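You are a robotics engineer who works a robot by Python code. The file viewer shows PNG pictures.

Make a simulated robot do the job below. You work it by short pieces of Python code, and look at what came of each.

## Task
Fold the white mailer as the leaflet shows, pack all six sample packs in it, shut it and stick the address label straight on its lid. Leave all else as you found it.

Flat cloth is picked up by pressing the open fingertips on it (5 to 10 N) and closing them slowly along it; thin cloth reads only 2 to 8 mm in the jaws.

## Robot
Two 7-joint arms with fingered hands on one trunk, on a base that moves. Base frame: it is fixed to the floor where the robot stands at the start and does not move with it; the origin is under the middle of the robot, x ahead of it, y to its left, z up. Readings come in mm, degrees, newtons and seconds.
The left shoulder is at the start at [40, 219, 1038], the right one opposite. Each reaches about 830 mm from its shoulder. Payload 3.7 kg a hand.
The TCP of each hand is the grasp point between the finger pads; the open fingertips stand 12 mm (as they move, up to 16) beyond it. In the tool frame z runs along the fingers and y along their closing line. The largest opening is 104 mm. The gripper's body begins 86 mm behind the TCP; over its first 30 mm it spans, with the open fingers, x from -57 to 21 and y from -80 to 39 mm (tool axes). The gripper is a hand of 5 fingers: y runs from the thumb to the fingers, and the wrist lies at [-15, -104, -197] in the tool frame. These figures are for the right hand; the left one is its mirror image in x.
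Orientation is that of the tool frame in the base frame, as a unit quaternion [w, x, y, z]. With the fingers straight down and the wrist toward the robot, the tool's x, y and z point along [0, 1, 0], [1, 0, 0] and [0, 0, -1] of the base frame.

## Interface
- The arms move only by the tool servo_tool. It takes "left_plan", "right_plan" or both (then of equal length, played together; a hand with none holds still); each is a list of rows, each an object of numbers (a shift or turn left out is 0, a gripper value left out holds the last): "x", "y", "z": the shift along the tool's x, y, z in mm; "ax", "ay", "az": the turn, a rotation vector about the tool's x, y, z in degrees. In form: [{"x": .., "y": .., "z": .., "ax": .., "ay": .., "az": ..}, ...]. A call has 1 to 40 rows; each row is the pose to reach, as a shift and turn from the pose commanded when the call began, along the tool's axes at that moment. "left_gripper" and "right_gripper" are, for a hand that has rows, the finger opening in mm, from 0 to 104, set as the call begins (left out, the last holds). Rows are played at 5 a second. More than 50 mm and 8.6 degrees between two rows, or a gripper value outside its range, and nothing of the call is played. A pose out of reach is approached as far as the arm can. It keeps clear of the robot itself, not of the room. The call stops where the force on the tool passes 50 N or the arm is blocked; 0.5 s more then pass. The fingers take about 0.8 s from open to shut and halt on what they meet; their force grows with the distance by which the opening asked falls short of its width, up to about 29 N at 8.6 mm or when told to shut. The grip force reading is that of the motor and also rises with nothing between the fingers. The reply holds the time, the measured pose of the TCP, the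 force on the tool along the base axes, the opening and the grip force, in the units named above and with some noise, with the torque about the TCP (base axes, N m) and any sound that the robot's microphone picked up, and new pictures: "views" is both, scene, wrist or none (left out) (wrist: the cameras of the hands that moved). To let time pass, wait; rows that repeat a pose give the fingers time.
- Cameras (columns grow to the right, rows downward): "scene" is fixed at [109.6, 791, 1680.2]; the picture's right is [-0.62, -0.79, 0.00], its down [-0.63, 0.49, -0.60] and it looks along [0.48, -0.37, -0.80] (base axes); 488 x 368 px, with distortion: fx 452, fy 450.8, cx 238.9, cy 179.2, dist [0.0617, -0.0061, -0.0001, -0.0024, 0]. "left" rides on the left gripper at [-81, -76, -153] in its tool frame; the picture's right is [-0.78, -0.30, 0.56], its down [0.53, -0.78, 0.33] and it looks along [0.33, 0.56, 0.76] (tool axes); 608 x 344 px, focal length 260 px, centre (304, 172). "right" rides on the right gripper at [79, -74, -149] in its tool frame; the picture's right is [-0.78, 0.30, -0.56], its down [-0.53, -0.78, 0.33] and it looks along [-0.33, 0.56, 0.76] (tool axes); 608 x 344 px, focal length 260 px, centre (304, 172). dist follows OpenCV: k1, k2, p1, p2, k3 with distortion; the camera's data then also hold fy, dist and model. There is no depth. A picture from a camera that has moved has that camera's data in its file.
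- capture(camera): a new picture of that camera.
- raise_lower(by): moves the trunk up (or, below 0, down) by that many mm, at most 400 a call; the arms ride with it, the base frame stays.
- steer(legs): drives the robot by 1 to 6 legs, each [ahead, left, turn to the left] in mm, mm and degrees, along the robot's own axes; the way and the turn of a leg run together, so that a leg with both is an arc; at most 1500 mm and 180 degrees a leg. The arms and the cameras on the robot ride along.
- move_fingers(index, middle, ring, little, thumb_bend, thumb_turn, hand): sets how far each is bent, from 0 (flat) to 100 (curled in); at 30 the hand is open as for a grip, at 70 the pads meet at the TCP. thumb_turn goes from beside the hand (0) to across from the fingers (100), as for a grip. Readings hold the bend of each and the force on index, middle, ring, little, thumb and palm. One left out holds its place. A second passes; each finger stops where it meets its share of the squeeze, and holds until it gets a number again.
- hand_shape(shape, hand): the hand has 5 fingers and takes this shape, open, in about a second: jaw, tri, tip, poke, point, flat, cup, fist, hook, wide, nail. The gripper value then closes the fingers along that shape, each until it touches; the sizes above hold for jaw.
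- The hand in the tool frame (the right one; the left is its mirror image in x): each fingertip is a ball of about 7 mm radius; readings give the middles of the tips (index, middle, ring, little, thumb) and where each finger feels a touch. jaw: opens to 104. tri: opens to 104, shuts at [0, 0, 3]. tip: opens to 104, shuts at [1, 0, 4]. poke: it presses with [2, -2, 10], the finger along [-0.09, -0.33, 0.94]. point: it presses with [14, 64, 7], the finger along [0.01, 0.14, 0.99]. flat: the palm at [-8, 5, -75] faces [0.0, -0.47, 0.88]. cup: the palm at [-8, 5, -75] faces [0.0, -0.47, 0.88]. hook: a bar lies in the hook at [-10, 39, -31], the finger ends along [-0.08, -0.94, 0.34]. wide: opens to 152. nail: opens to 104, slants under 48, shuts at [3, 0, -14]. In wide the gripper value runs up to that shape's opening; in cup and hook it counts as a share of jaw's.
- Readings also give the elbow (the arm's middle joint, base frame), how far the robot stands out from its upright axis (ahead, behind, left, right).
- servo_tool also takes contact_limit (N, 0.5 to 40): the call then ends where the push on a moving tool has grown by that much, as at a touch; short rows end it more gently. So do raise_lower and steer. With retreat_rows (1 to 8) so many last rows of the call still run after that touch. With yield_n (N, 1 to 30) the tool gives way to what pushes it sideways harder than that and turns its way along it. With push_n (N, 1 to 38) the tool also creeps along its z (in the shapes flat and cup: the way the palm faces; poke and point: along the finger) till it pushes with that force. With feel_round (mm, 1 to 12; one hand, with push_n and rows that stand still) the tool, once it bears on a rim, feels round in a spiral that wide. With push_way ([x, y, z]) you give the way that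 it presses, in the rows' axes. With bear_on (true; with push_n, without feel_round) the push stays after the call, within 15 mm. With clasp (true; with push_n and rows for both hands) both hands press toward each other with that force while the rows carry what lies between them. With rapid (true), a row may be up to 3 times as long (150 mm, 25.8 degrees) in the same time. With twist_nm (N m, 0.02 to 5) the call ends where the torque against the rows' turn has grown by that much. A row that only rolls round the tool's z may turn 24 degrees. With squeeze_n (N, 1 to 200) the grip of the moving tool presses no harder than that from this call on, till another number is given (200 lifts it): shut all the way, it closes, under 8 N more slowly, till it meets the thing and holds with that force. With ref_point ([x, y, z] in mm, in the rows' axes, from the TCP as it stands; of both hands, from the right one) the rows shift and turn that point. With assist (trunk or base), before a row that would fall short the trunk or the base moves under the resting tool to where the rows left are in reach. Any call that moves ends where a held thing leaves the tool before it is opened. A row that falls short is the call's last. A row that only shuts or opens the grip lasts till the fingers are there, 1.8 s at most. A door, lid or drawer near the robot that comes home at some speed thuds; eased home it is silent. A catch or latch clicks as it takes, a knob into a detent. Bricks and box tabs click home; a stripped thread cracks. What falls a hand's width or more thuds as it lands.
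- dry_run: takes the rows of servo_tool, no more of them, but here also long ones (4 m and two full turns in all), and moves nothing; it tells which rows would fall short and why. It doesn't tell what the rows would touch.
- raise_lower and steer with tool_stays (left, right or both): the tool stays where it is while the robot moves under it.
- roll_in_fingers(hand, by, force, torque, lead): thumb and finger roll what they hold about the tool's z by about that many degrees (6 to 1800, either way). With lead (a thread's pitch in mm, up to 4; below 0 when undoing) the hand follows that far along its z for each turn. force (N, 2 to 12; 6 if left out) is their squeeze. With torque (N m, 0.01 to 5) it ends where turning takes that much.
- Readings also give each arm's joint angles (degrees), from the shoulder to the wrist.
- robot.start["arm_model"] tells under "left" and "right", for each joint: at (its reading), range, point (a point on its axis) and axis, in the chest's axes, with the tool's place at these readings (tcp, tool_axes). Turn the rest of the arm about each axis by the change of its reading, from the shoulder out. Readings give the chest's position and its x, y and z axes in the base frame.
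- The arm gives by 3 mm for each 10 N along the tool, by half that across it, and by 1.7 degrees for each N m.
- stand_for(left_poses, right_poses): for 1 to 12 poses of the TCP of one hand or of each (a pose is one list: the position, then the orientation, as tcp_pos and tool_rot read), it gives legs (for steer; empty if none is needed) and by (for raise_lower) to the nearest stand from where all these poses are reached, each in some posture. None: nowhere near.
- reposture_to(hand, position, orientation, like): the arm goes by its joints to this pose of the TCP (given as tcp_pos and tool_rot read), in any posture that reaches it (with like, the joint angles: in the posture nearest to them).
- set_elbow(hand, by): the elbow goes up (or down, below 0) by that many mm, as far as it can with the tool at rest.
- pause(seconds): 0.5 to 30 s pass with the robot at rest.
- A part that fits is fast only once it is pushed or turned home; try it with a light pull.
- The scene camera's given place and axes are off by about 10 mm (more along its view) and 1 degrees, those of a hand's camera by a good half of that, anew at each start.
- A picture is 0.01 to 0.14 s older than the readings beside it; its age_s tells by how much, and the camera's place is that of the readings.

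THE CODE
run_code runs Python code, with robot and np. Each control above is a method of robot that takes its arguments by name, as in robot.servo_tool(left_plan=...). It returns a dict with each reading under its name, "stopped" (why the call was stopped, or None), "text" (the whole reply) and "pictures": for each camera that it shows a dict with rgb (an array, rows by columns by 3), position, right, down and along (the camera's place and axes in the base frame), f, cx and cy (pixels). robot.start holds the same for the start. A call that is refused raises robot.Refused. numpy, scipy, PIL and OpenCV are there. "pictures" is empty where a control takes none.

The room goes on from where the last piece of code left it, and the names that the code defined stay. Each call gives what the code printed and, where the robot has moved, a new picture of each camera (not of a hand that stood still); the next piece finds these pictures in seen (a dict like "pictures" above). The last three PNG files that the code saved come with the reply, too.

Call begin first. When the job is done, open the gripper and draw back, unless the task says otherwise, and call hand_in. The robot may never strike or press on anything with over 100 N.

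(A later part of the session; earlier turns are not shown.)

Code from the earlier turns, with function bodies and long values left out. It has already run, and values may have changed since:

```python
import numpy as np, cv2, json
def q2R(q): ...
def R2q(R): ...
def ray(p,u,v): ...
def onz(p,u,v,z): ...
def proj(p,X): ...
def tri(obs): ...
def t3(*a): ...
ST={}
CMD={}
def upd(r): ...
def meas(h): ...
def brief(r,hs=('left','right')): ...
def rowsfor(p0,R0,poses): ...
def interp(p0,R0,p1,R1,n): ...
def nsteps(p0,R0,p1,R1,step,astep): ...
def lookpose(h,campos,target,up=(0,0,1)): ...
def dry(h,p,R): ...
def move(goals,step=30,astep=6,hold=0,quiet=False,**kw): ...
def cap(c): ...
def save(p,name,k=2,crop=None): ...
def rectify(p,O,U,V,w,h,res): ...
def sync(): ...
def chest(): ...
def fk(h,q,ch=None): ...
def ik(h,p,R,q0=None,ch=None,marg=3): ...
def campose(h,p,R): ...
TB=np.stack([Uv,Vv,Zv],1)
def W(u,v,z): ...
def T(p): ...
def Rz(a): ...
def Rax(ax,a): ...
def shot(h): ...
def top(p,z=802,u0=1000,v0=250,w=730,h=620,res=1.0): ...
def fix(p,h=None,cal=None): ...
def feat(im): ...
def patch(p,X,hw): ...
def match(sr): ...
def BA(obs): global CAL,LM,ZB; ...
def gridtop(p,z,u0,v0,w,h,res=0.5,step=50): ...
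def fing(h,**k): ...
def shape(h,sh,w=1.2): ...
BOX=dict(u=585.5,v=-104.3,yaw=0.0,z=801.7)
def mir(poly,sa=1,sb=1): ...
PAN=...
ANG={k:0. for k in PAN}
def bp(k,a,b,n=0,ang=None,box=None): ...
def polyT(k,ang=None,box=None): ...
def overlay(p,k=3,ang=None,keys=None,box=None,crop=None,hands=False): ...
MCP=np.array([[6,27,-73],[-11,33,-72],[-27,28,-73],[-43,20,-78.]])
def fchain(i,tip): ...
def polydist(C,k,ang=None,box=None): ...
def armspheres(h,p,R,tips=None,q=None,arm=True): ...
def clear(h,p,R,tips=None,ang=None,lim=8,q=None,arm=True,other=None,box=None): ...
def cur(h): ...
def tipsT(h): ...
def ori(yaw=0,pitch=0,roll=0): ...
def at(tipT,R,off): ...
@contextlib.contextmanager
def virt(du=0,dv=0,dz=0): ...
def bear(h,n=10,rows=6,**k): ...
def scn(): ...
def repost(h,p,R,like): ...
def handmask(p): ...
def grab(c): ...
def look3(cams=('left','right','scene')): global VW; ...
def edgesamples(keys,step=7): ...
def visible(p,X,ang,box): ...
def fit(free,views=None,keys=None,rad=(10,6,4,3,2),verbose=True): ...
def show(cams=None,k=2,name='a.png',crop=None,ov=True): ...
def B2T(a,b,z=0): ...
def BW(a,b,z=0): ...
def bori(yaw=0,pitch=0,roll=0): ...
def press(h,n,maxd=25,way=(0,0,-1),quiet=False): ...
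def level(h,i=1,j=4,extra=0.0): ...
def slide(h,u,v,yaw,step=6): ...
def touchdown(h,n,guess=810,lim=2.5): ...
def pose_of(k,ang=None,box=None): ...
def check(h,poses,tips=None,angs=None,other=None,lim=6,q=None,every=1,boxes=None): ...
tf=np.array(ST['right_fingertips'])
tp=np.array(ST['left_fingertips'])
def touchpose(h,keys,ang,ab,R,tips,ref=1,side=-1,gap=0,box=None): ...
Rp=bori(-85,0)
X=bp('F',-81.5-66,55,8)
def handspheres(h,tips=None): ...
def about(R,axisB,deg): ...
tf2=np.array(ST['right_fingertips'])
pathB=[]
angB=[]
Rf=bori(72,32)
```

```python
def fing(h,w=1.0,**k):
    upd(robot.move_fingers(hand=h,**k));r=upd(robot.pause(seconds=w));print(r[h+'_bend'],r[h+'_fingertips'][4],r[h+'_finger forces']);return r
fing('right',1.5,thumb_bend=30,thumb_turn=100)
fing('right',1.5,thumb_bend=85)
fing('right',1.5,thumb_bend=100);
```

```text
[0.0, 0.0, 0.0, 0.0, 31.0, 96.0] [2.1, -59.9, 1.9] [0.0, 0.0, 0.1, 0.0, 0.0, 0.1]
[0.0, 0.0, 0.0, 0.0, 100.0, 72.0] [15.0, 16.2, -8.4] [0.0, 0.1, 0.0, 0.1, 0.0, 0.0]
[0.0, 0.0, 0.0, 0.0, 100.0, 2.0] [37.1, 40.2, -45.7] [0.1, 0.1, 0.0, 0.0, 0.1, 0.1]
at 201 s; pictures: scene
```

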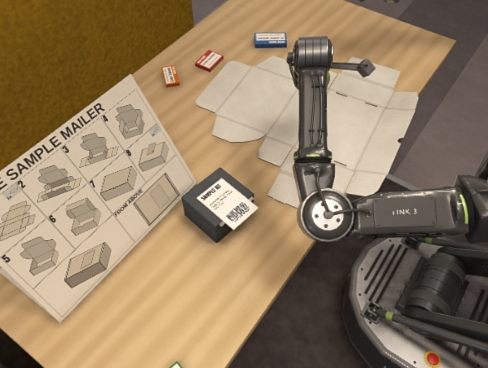

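```python
shape('right','point',1.5);print(ST['right_fingertips'])
fing('right',2.5,index=0,middle=0,ring=0,little=0)
tf2=np.array(ST['right_fingertips']);print(tf2)
pathB=[];angB=[]
for th,yw,ro in((28,72,0),(40,76,8),(55,82,16),(70,88,24),(85,90,32),(100,90,45),(115,90,58),(130,90,70)):
    Rf=about(bori(yw,32),[0,-1,0],ro)
    an={'B':th,'L':12};pz,d,nm=touchpose('right',['L','Dr','B','EBr'],an,(228,-80),Rf,tf2,ref=1);pathB.append(pz);angB.append(an);print(th,d,nm)
```

```text
[[13.9, 63.3, 0.1], [-8.5, -7.2, -58.7], [-25.1, -10.8, -62.9], [-37.1, -10.2, -66.6], [17.6, 30.2, -27.0]]
[0.0, 14.0, 17.0, 20.0, 100.0, 58.0] [17.2, 30.4, -25.5] [0.0, 0.1, 0.0, 0.0, 0.0, 0.0]
[[ 12.5  96.3 -23.6]
 [-10.3  87.5  -8.5]
 [-31.5  78.1 -13.5]
 [-50.3  65.3 -28.7]
 [ 17.2  30.4 -25.5]]
28 65.4 palm
40 61.8 palm
55 54.5 palm
70 45.1 palm
85 40.3 palm
100 39.7 palm
115 39.0 palm
130 37.9 palm
at 207 s; pictures: scene
```

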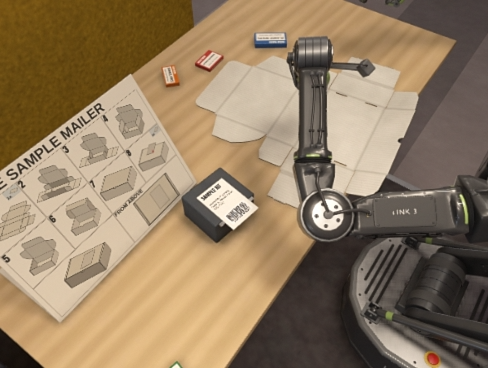

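```python
r=upd(robot.steer(legs=[[20,-95,0]]));sync();print(T(chest()[0]))
tf2=np.array(ST['right_fingertips']);print(tf2)
pathB=[];angB=[]
for th,yw,ro in((28,72,0),(40,76,8),(55,82,16),(70,88,24),(85,90,32),(100,90,45),(115,90,58),(130,90,70)):
    Rf=about(bori(yw,39),[0,-1,0],ro)
    an={'B':th,'L':12};pz,d,nm=touchpose('right',['L','Dr','B','EBr'],an,(228,-85),Rf,tf2,ref=1);pathB.append(pz);angB.append(an);print(th,d,nm)
Rf=bori(72,39)
Rp=bori(-85,0);X=bp('F',-81.5-66,45,8);print(X)
check('left',[at(X+[0,0,40],Rp,tp[0]),at(X+[0,0,-40],Rp,tp[0])],tp,[{},{'F':-15}],lim=15)
check('right',[at(B2T(235,-240,110),Rf,tf2[1]),at(B2T(235,-215,68),Rf,tf2[1]),at(B2T(235,-85,68),Rf,tf2[1])]+pathB,tf2,[{'B':40}]*3+angB,lim=20)
```

```text
[ 189.4 -208.5 1034.1]
[[ 12.5  96.3 -23.6]
 [-10.3 106.2 -18.9]
 [-33.4  96.9 -23.4]
 [-53.6  76.3 -37.8]
 [ 17.7  30.6 -27.6]]
28 32.5 index1
40 33.4 palm
55 30.9 palm
70 27.7 index2
85 28.3 index2
100 28.7 index2
115 29.0 index2
130 29.4 index2
[455.9 -78.2 834.1]
l 0 [455.4 -13.7 874.5] [ 59  83 -48 141 111 -65 -23] SHORT 3 1 {}
l 1 [455.4 -13.7 794.5] [ 46  84 -55 141  96 -53 -27] SHORT 2 1 {'F': (-0.1, 'index3')}
r 0 [ 844.  -376.1  830.2] [ 77  17 -54   8 133 -88 -99] SHORT 6 1 {}
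r 1 [ 840.6 -351.4  788.2] [  73   15  -55    8  134  -84 -102] SHORT 6 1 {'table': (2.4, 'thumb1')}
r 2 [ 822.5 -222.6  788.2] [ 65  15 -57  36 132 -64 -89]  {'L': (17.0, 'index2'), 'Dr': (5.6, 'palm'), 'table': (2.4, 'thumb1')}
r 3 [ 811.8 -224.1  775.3] [ 63  17 -57  41 132 -62 -88]  {'L': (3.2, 'index2'), 'EBr': (8.8, 'thumb1'), 'Dr': (0.0, 'index1'), 'table': (-10.5, 'thumb1')}
r 4 [ 814.3 -225.9  800.2] [ 64  17 -55  41 132 -65 -95]  {'L': (4.8, 'index2'), 'EBr': (15.3, 'thumb1'), 'Dr': (0.1, 'palm'), 'table': (10.0, 'thumb1')}
r 5 [ 805.3 -229.6  832.3] [  66   19  -54   45  132  -69 -100]  {'L': (2.3, 'index2'), 'EBr': (18.9, 'thumb1'), 'Dr': (0.0, 'palm')}
r 6 [ 787.8 -233.8  859.1] [  66   22  -54   52  131  -71 -104]  {'L': (-0.0, 'index2'), 'EBr': (19.5, 'thumb2'), 'Dr': (0.0, 'index2')}
r 7 [ 764.  -237.6  876.3] [  63   28  -52   66  130  -67 -106]  {'L': (0.0, 'index2'), 'EBr': (15.4, 'thumb2'), 'Dr': (0.4, 'index2')}
r 8 [ 740.9 -240.8  888.1] [  57   34  -48   80  128  -60 -113]  {'L': (0.0, 'index2'), 'EBr': (13.6, 'thumb2'), 'Dr': (0.4, 'index2')}
r 9 [ 715.9 -244.3  893. ] [  50   38  -44   91  126  -55 -122]  {'L': (-0.0, 'index2'), 'EBr': (11.9, 'thumb2'), 'Dr': (0.4, 'index2')}
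r 10 [ 690.5 -247.9  889.8] [  42   41  -40   99  125  -51 -134]  {'L': (0.0, 'index2'), 'EBr': (9.5, 'thumb2'), 'Dr': (0.4, 'index2'), 'Ir': (17.6, 'cam'), 'table': (13.5, 'cam')}
at 208 s; pictures: scene, right, left
```

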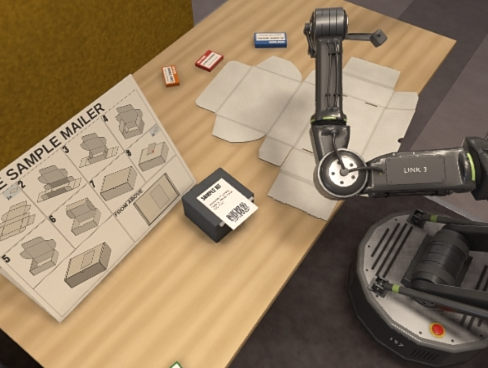

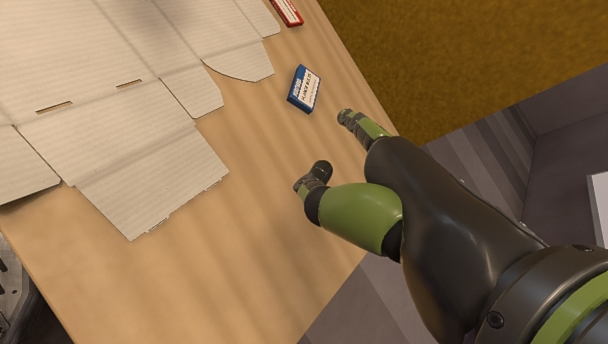

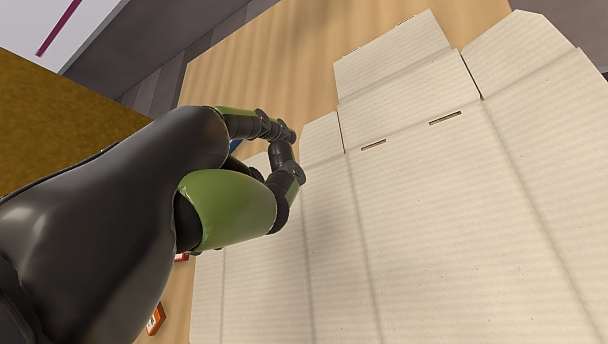

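```python
def pose_of(k,ang=None,box=None):
    ang=ANG if ang is None else {**ANG,**ang};box=box or BOX
    par,hp,out,_=PAN[k]
    if par is None:
        R=Rz(box['yaw']);t=np.array([box['u'],box['v'],box['z']])
        if box.get('tilt'):
            Rt=Rax([0,1,0],box['tilt']);h=np.array([81.5,0,0]);t=t+R@(h-Rt@h);R=R@Rt
        if box.get('tiltF'):
            Rt=Rax([0,-1,0],box['tiltF']);h=np.array([-81.5,0,0]);t=t+R@(h-Rt@h);R=R@Rt
        if box.get('saw'):
            Rt=Rax([0,-1,0],box['saw']);h=np.array([483,0,801.5]);t=h+Rt@(t-h);R=Rt@R
        return R,t
    R,t=pose_of(par,ang,box)
    ax=np.cross([out[0],out[1],0],[0,0,1]);Rh=Rax(ax,ang[k]);h=np.array([hp[0],hp[1],0.])
    return R@Rh,t+R@(h-Rh@h)
BOX.update(saw=0.,tiltF=0.,tilt=0.)
for yw in(68,76,84):
  Rf=bori(yw,39)
  bx=dict(BOX,saw=27);an={'B':-6,'L':-3,'F':6,'Sr':-2}
  print(yw)
  check('right',[at(B2T(215,-215,80),Rf,tf2[1]),at(B2T(215,-85,80),Rf,tf2[1])],tf2,[an]*2,boxes=[bx]*2,lim=25)
  for tl in(15,5): print(clear('right',*at(B2T(215,-85,80),Rf,tf2[1]),tf2,{'B':(15-tl)*2.2,'L':(15-tl)*.8},lim=20,arm=False,box=dict(BOX,tiltF=tl)))
```

```text
68
r 0 [ 816.1 -352.4  800.2] [ 60  27 -43  42 124 -72 -86]  {'table': (14.4, 'thumb1')}
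r 1 [ 798.  -223.7  800.2] [ 56  22 -48  58 118 -55 -74]  {'Ir': (-15.8, 'cam'), 'table': (14.4, 'thumb1')}
{'B': (17.3, 'index1'), 'L': (-7.8, 'ring2'), 'EBr': (-4.1, 'thumb1'), 'Dr': (-9.4, 'ring1'), 'Ir': (16.3, 'cam'), 'table': (14.4, 'thumb1')}
{'B': (11.8, 'thumb3'), 'L': (-7.1, 'index3'), 'EBr': (-11.4, 'thumb1'), 'Dr': (-9.2, 'middle1'), 'table': (14.4, 'thumb1')}
76
r 0 [ 825.5 -355.6  800.2] [  74   16  -62    8  140  -89 -102] SHORT 5 1 {'table': (14.4, 'thumb1')}
r 1 [ 807.5 -226.8  800.2] [ 67  17 -63  39 138 -66 -89]  {'Ir': (-0.4, 'cam'), 'table': (14.4, 'thumb1')}
{'L': (-7.3, 'middle3'), 'EBr': (11.9, 'thumb1'), 'Dr': (-9.4, 'ring1'), 'Ir': (10.7, 'cam'), 'table': (14.4, 'thumb1')}
{'L': (-7.4, 'index3'), 'EBr': (6.2, 'thumb1'), 'Dr': (-9.8, 'palm'), 'table': (14.4, 'thumb1')}
84
r 0 [ 835.3 -357.3  800.2] [  75   15  -56    8  132  -92 -104] SHORT 24 6 {'table': (14.4, 'thumb1')}
r 1 [ 817.3 -228.6  800.2] [  75    4  -58    8  134  -84 -101] SHORT 8 2 {'Ir': (0.2, 'fore'), 'table': (14.4, 'thumb1')}
{'L': (-7.3, 'middle3'), 'Dr': (-9.5, 'middle1'), 'table': (14.4, 'thumb1')}
{'L': (-7.7, 'index3'), 'Dr': (-9.4, 'index1'), 'table': (14.4, 'thumb1')}
at 208 s; pictures: none, as the robot has not moved
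```

```python
Rf=bori(73,39)
r=move({'right':[(CMD['right'][0]+W(40,-20,0),bori(55,20)),at(B2T(215,-225,130),Rf,tf2[1])],'left':[(W(520,0,960),bori(-80)),at(X+[0,0,25],Rp,tp[0])]},step=25)
print(ST['left_joint angles'],ST['right_joint angles'],tipsT('left')[0],tipsT('right')[1])
r=move({'left':at(X+[0,0,-20],Rp,tp[0])},step=5,contact_limit=10,hold=2)
print(tipsT('left')[0])
```

```text
right: p=[892.9, -119.4, 851.0] F=[0.4, -0.6, -0.5] w=50.0 ff=[0.1, 0.1, 0.0, 0.0, 0.0, 0.1]
left: p=[441.5, 115.8, 858.8] F=[-0.5, -0.3, 0.0] w=0.0 ff=[0.1, 0.0, 0.0, 0.0, 0.0, 0.0]
  >left joints allow a turn about the tool's z of: [200.0, 0.0]
  >right joints allow a turn about the tool's z of: [60.0, 0.0]
[53.2, 83.2, -46.7, 142.2, 106.2, -62.7, -22.4] [71.3, 23.7, -46.8, 26.6, 126.8, -83.8, -89.3] [456.7 -76.5 858.4] [ 845.7 -295.1  932. ]
left: p=[441.7, 113.7, 816.3] F=[0.0, 0.0, 1.9] w=95.8 ff=[2.1, 0.1, 0.0, 0.0, 0.0, 0.0]
  >left joints allow a turn about the tool's z of: [200.0, 0.0]
[456.4 -79.5 818. ]
at 215 s; pictures: scene, right, left
```

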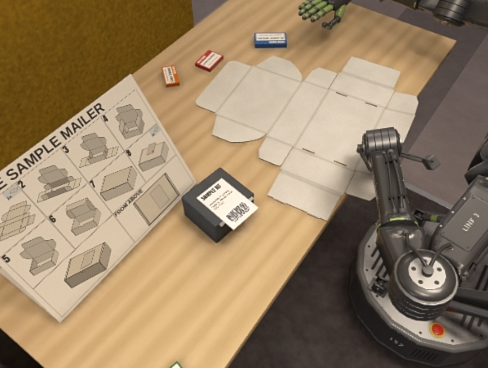

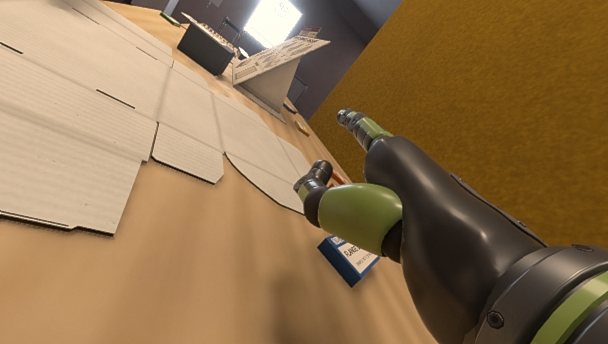

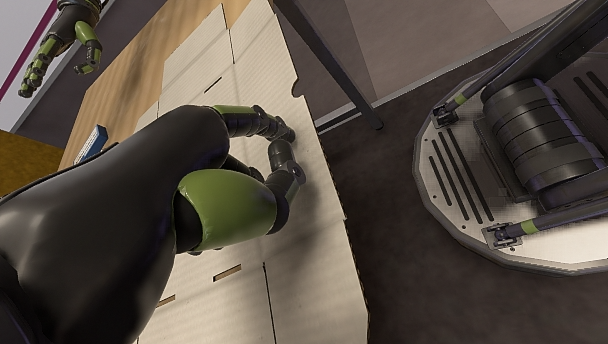

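```python
BEH=grab('right');save(BEH,'b.png',8,crop=(220,40,360,160))
r=move({'left':at(X+[0,0,-40],Rp,tp[0])},step=3,contact_limit=10,hold=3)
print(tipsT('left')[0])
look3(('right','scene'));BOX['saw']=12;ANG.update(B=-5,L=-2,F=5)
show(ov=False)
```

```text
[left off by 4.1 mm 1.0 deg]
left: p=[440.9, 113.6, 798.6] F=[-0.3, 0.7, 9.3] w=0.0 ff=[8.4, 0.1, 0.1, 0.0, 0.0, 0.0]
  >left joints allow a turn about the tool's z of: [210.0, 0.0]
[455.6 -78.6 800.1]
at 218 s; pictures: scene, left, b.png, a.png
```

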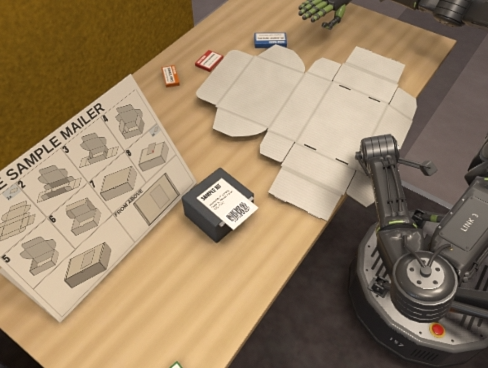

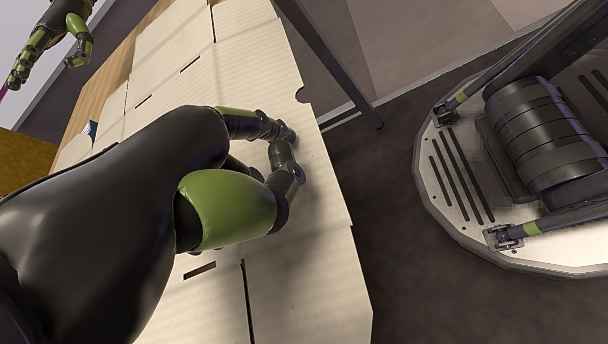

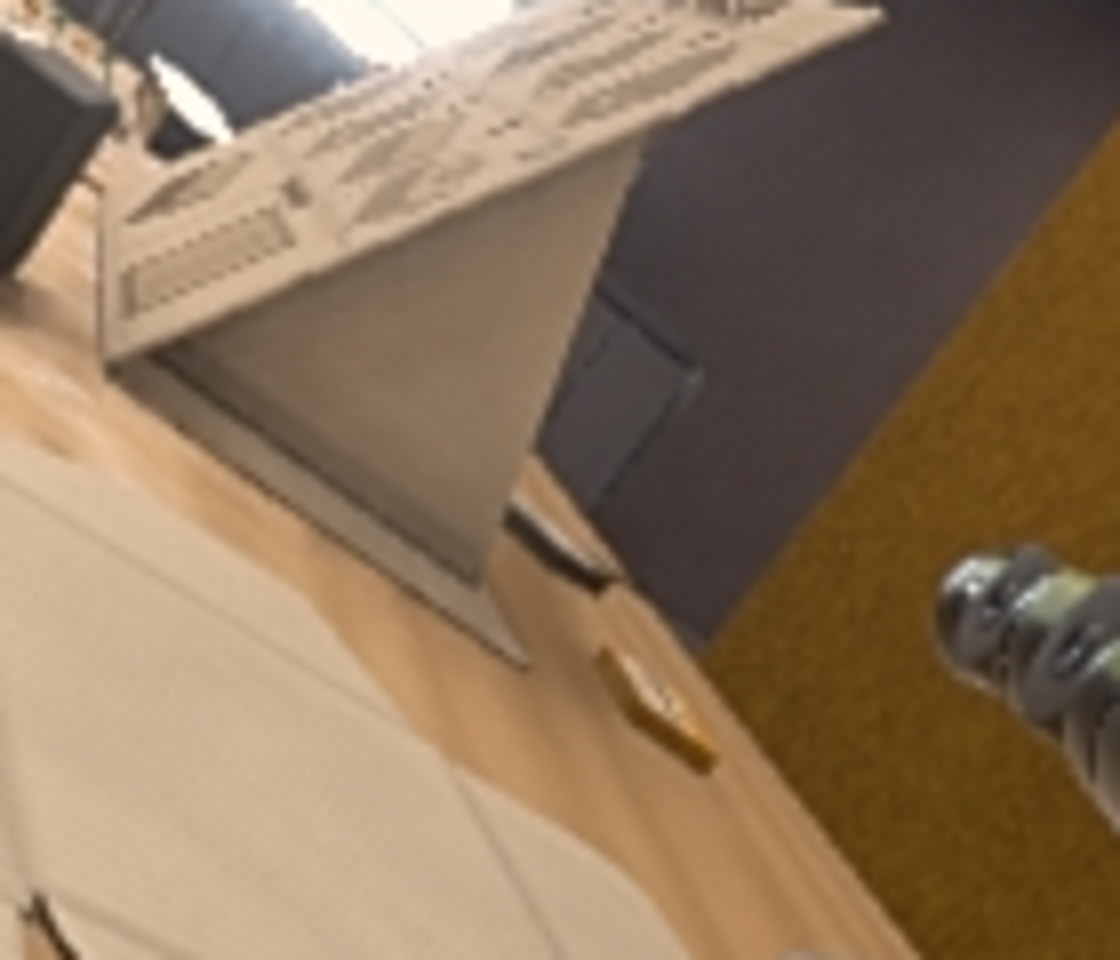

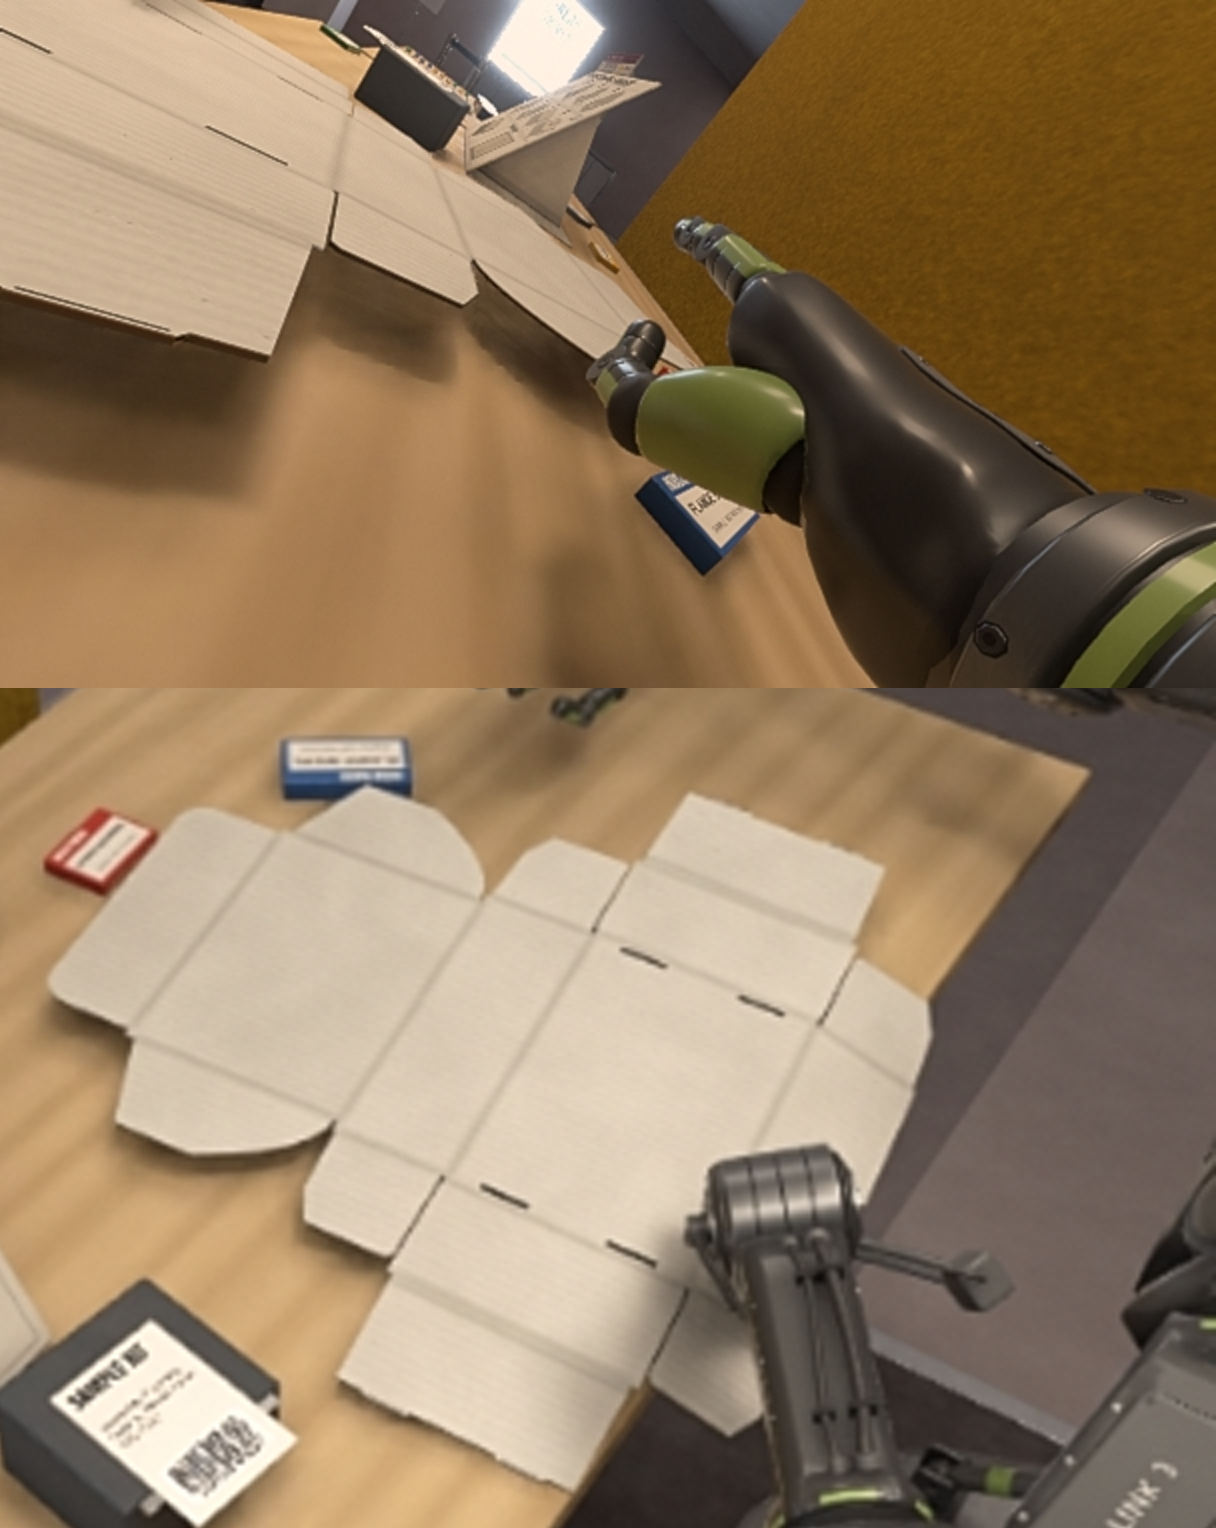

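```python
BOX['saw']=7;ANG.update(B=-3,L=-1,F=0)
fit(['saw','B','L','F','Sr','Sl','u','z'],rad=(10,6,4,2));print('flap',bp('Dr',250,-186),bp('EBr',140,-200))
r=move({'left':(CMD['left'][0]+[0,0,-8],None)},step=2,contact_limit=8,hold=3)
look3(('right','scene'));BOX['saw']+=4
fit(['saw','B','L','F','Sr','Sl','u','z'],rad=(10,6,4,2));print('flap',bp('Dr',250,-186),bp('EBr',140,-200))
show()
```

```text
{'saw': 6.0, 'B': -5.3, 'L': -1.2, 'F': -12.5, 'Sr': 0.7, 'Sl': -3.0, 'u': 598.1, 'z': 817.2} med 0.45 n 1103
flap [ 868.7 -252.9  840.4] [ 761.6 -282.   841.1]
left: p=[439.7, 113.6, 788.0] F=[-1.2, -1.4, 6.3] w=0.0 ff=[6.1, 0.0, 0.0, 0.1, 0.0, 0.0]
  >left joints allow a turn about the tool's z of: [210.0, 0.0]
{'saw': 10.5, 'B': -14.5, 'L': 4.2, 'F': -23.1, 'Sr': 9.7, 'Sl': -1.6, 'u': 596.4, 'z': 830.7} med 0.45 n 796
flap [ 860.7 -253.4  864.5] [ 753.7 -282.2  866.4]
at 220 s; pictures: scene, left, a.png
```

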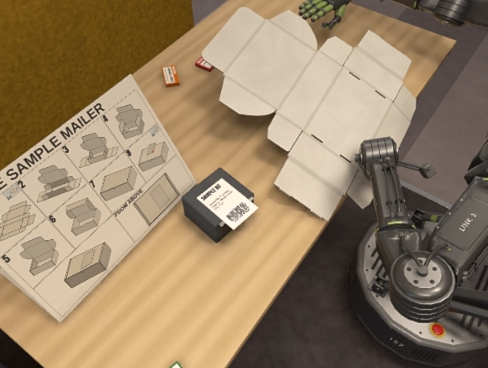

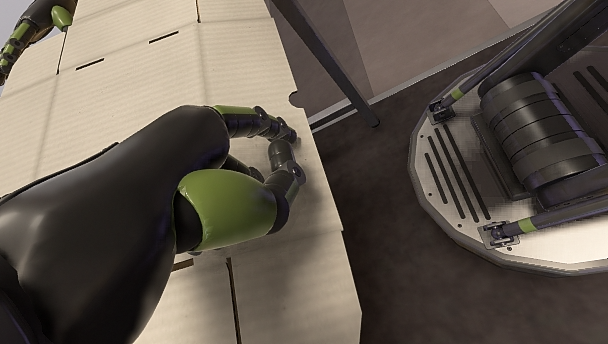

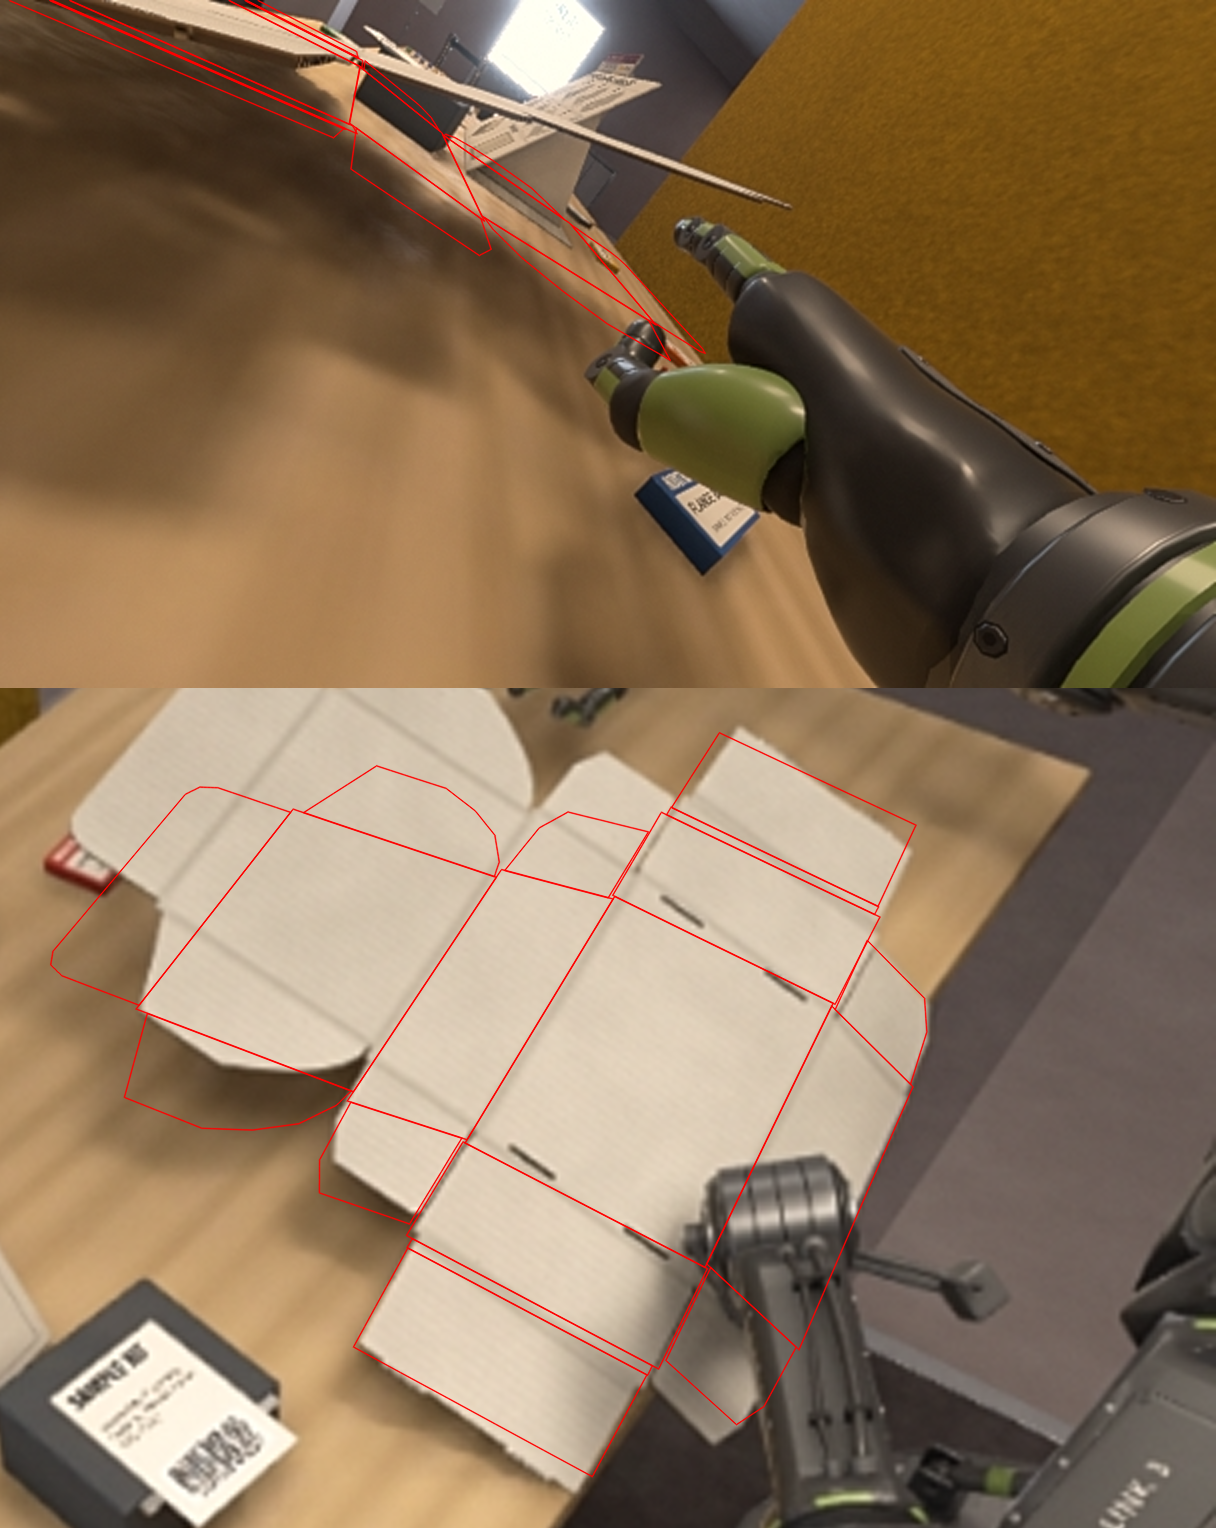

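```python
BOX.update(saw=24,z=803,u=598);ANG.update(B=-4,L=-1,F=-3,Sr=-1,Sl=-1)
fit(['saw','u','z'],views=[VW['scene']],rad=(14,10,6))
fit(['saw','B','L','F','u','v','z','yaw'],rad=(8,6,4,2));print('flap',bp('Dr',250,-186),bp('EBr',140,-200),bp('Ir',76,-293))
show()
```

```text
{'saw': 24.7, 'u': 596.2, 'z': 804.1} med 0.68 n 907
{'saw': 28.4, 'B': -15.6, 'L': 6.7, 'F': -3.8, 'u': 596.9, 'v': -102.6, 'z': 801.4, 'yaw': 8.0} med 0.45 n 1265
flap [ 837.2 -252.4  952.6] [ 735.4 -281.4  919.9] [ 686.9 -382.1  908.2]
at 220 s; pictures: a.png
```

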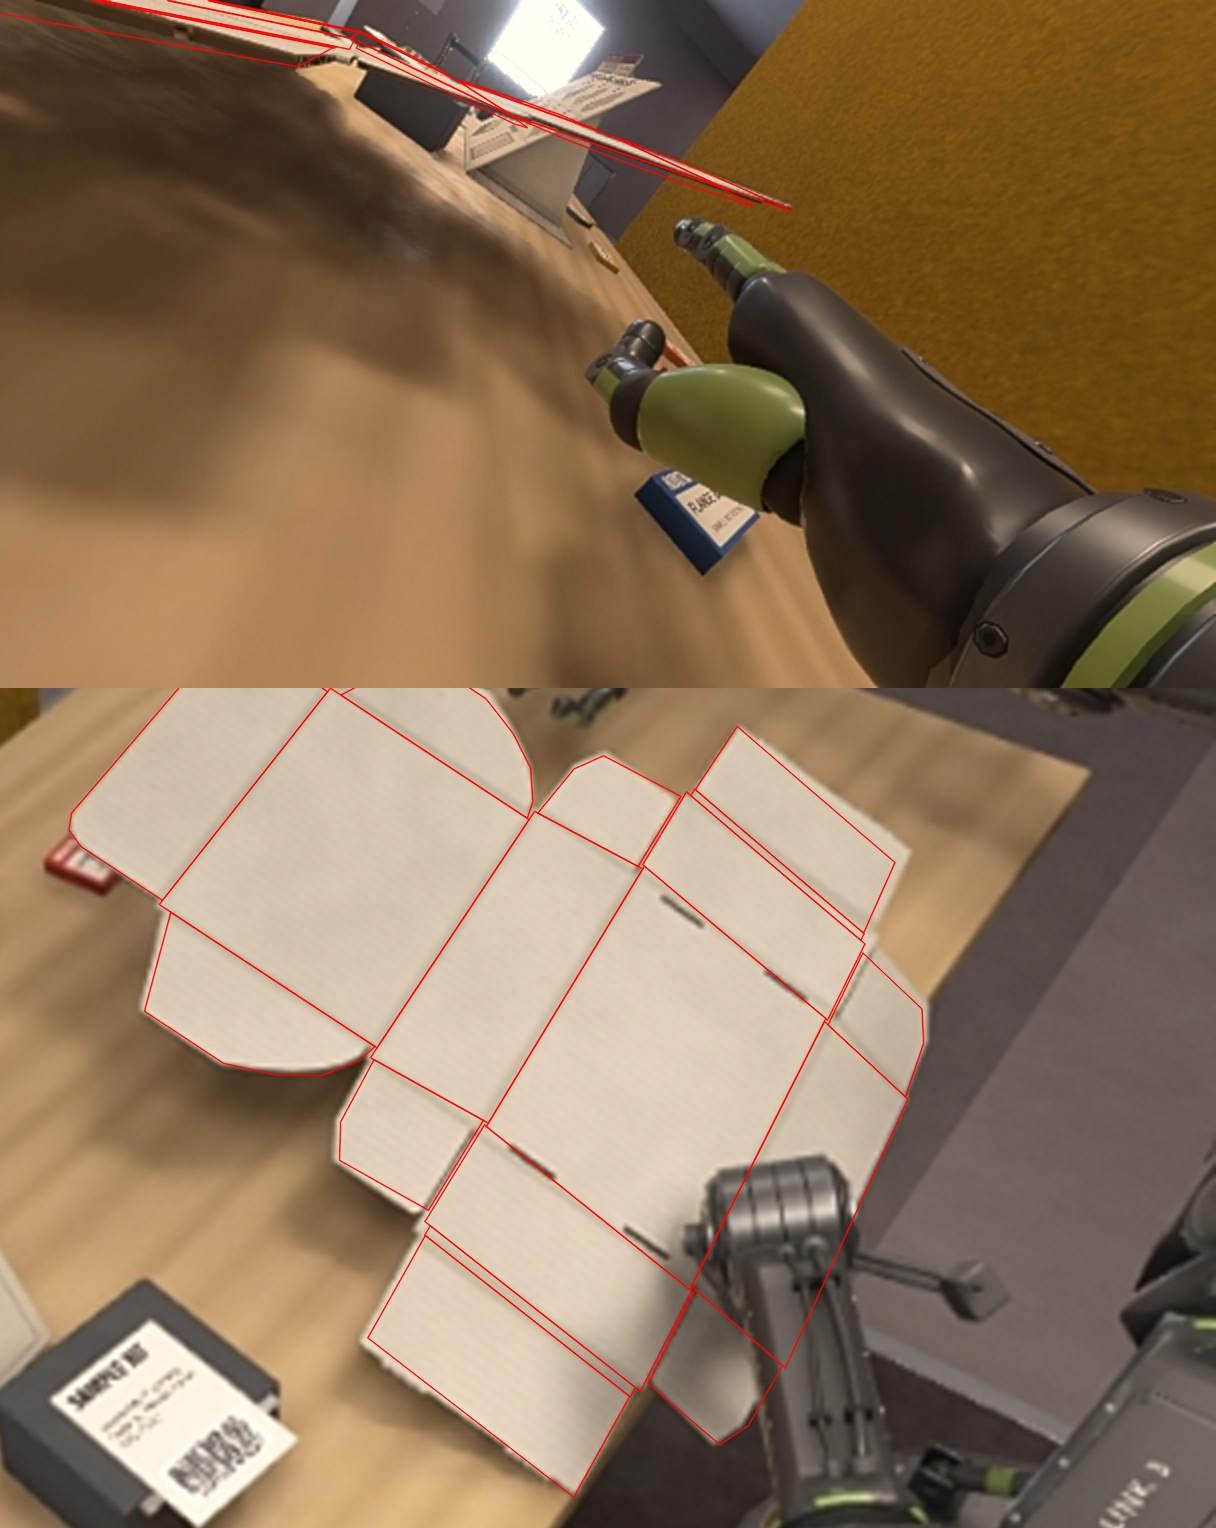

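```python
BOX.update(u=600.4,v=-103.4,yaw=8,saw=24,z=803);ANG.update(B=-4,L=-1)
wp=[at(B2T(215,-215,84),Rf,tf2[1]),at(B2T(215,-118,84),Rf,tf2[1])]
check('right',wp,tf2,lim=25)
r=move({'right':wp},step=10,contact_limit=4)
if not r.get('stopped'):
    p,R=CMD['left']
    r=move({'left':(p+[0,0,14],R)},step=1.5,hold=2)
    look3(('right','scene'));show(ov=False)
```

```text
r 0 [ 822.  -354.5  805.5] [ 70  19 -47  16 127 -85 -98]  {'table': (19.7, 'thumb1')}
r 1 [ 808.5 -258.5  805.5] [ 62  20 -48  42 125 -68 -85]  {'Ir': (-1.9, 'cam'), 'table': (19.7, 'thumb1')}
right: p=[845.7, -23.2, 804.9] F=[0.0, 0.3, -0.4] w=50.7 ff=[0.0, 0.0, 0.0, 0.0, 0.1, 0.0]
  >right joints allow a turn about the tool's z of: [40.0, -10.0]
left: p=[440.2, 114.9, 799.3] F=[-0.7, 0.5, 1.4] w=95.8 ff=[1.8, 0.0, 0.0, 0.1, 0.0, 0.1]
  >left joints allow a turn about the tool's z of: [200.0, 0.0]
at 229 s; pictures: scene, right, left, a.png
```

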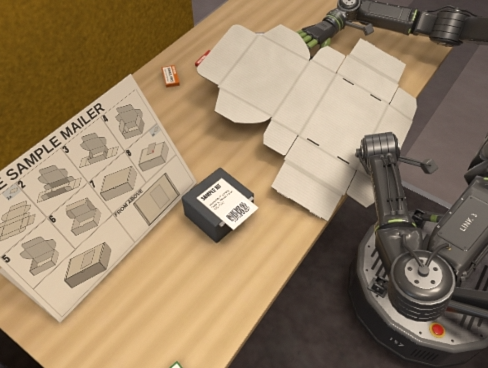

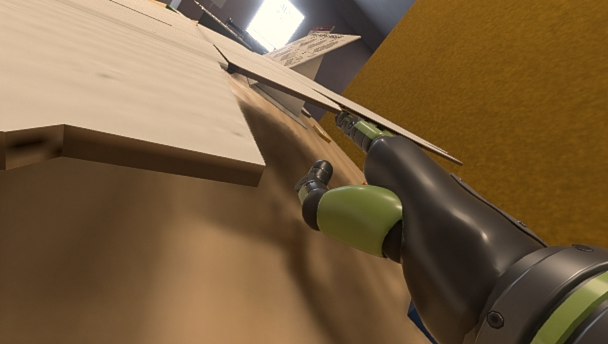

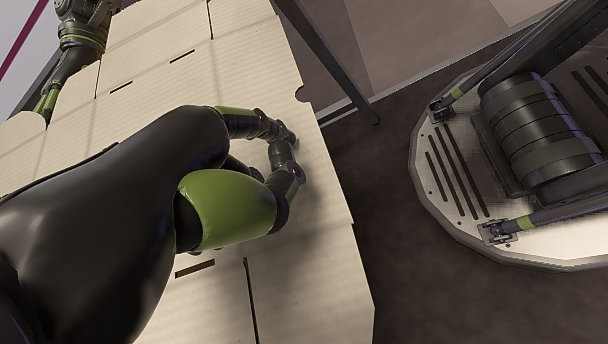

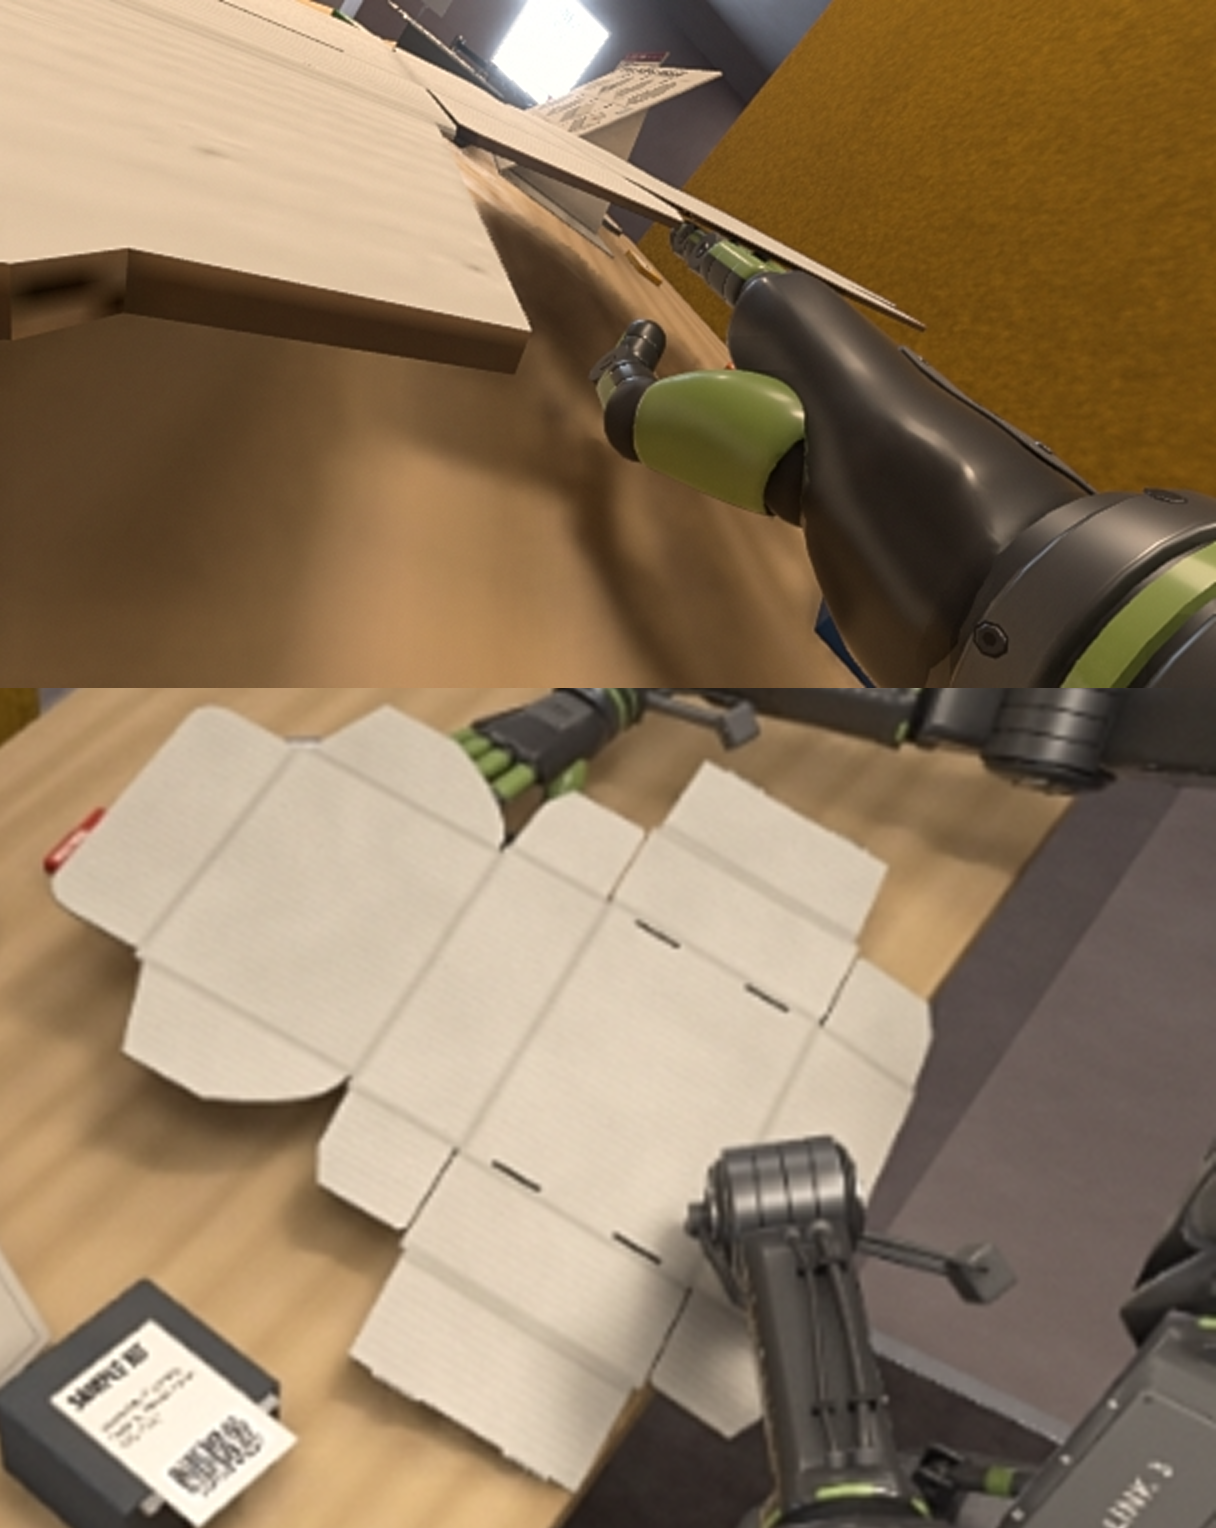

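```python
p,R=CMD['left']
r=move({'left':(p+[0,0,40],R)},step=4,quiet=True)
r=move({'left':(W(520,60,1000),bori(-60,0,-0))})
shape('left','wide',1.0)
look3();BOX.update(saw=0,tiltF=13,z=801.7);ANG.update(B=5,L=0,F=15)
fit(['tiltF','B','L','F','u','v','yaw','Sr','Sl'],rad=(12,8,6,4,2));show(['left','scene'])
```

```text
left: p=[482.3, 206.1, 1001.8] F=[-0.6, 0.7, -0.4] w=0.0 ff=[0.0, 0.0, 0.0, 0.0, 0.0, 0.1]
  >left joints allow a turn about the tool's z of: [170.0, -180.0]
{'tiltF': 19.2, 'B': -9.7, 'L': 5.1, 'F': 13.4, 'u': 584.6, 'v': -101.0, 'yaw': 9.2, 'Sr': 6.8, 'Sl': -3.5} med 0.46 n 1215
at 236 s; pictures: scene, left, a.png
```

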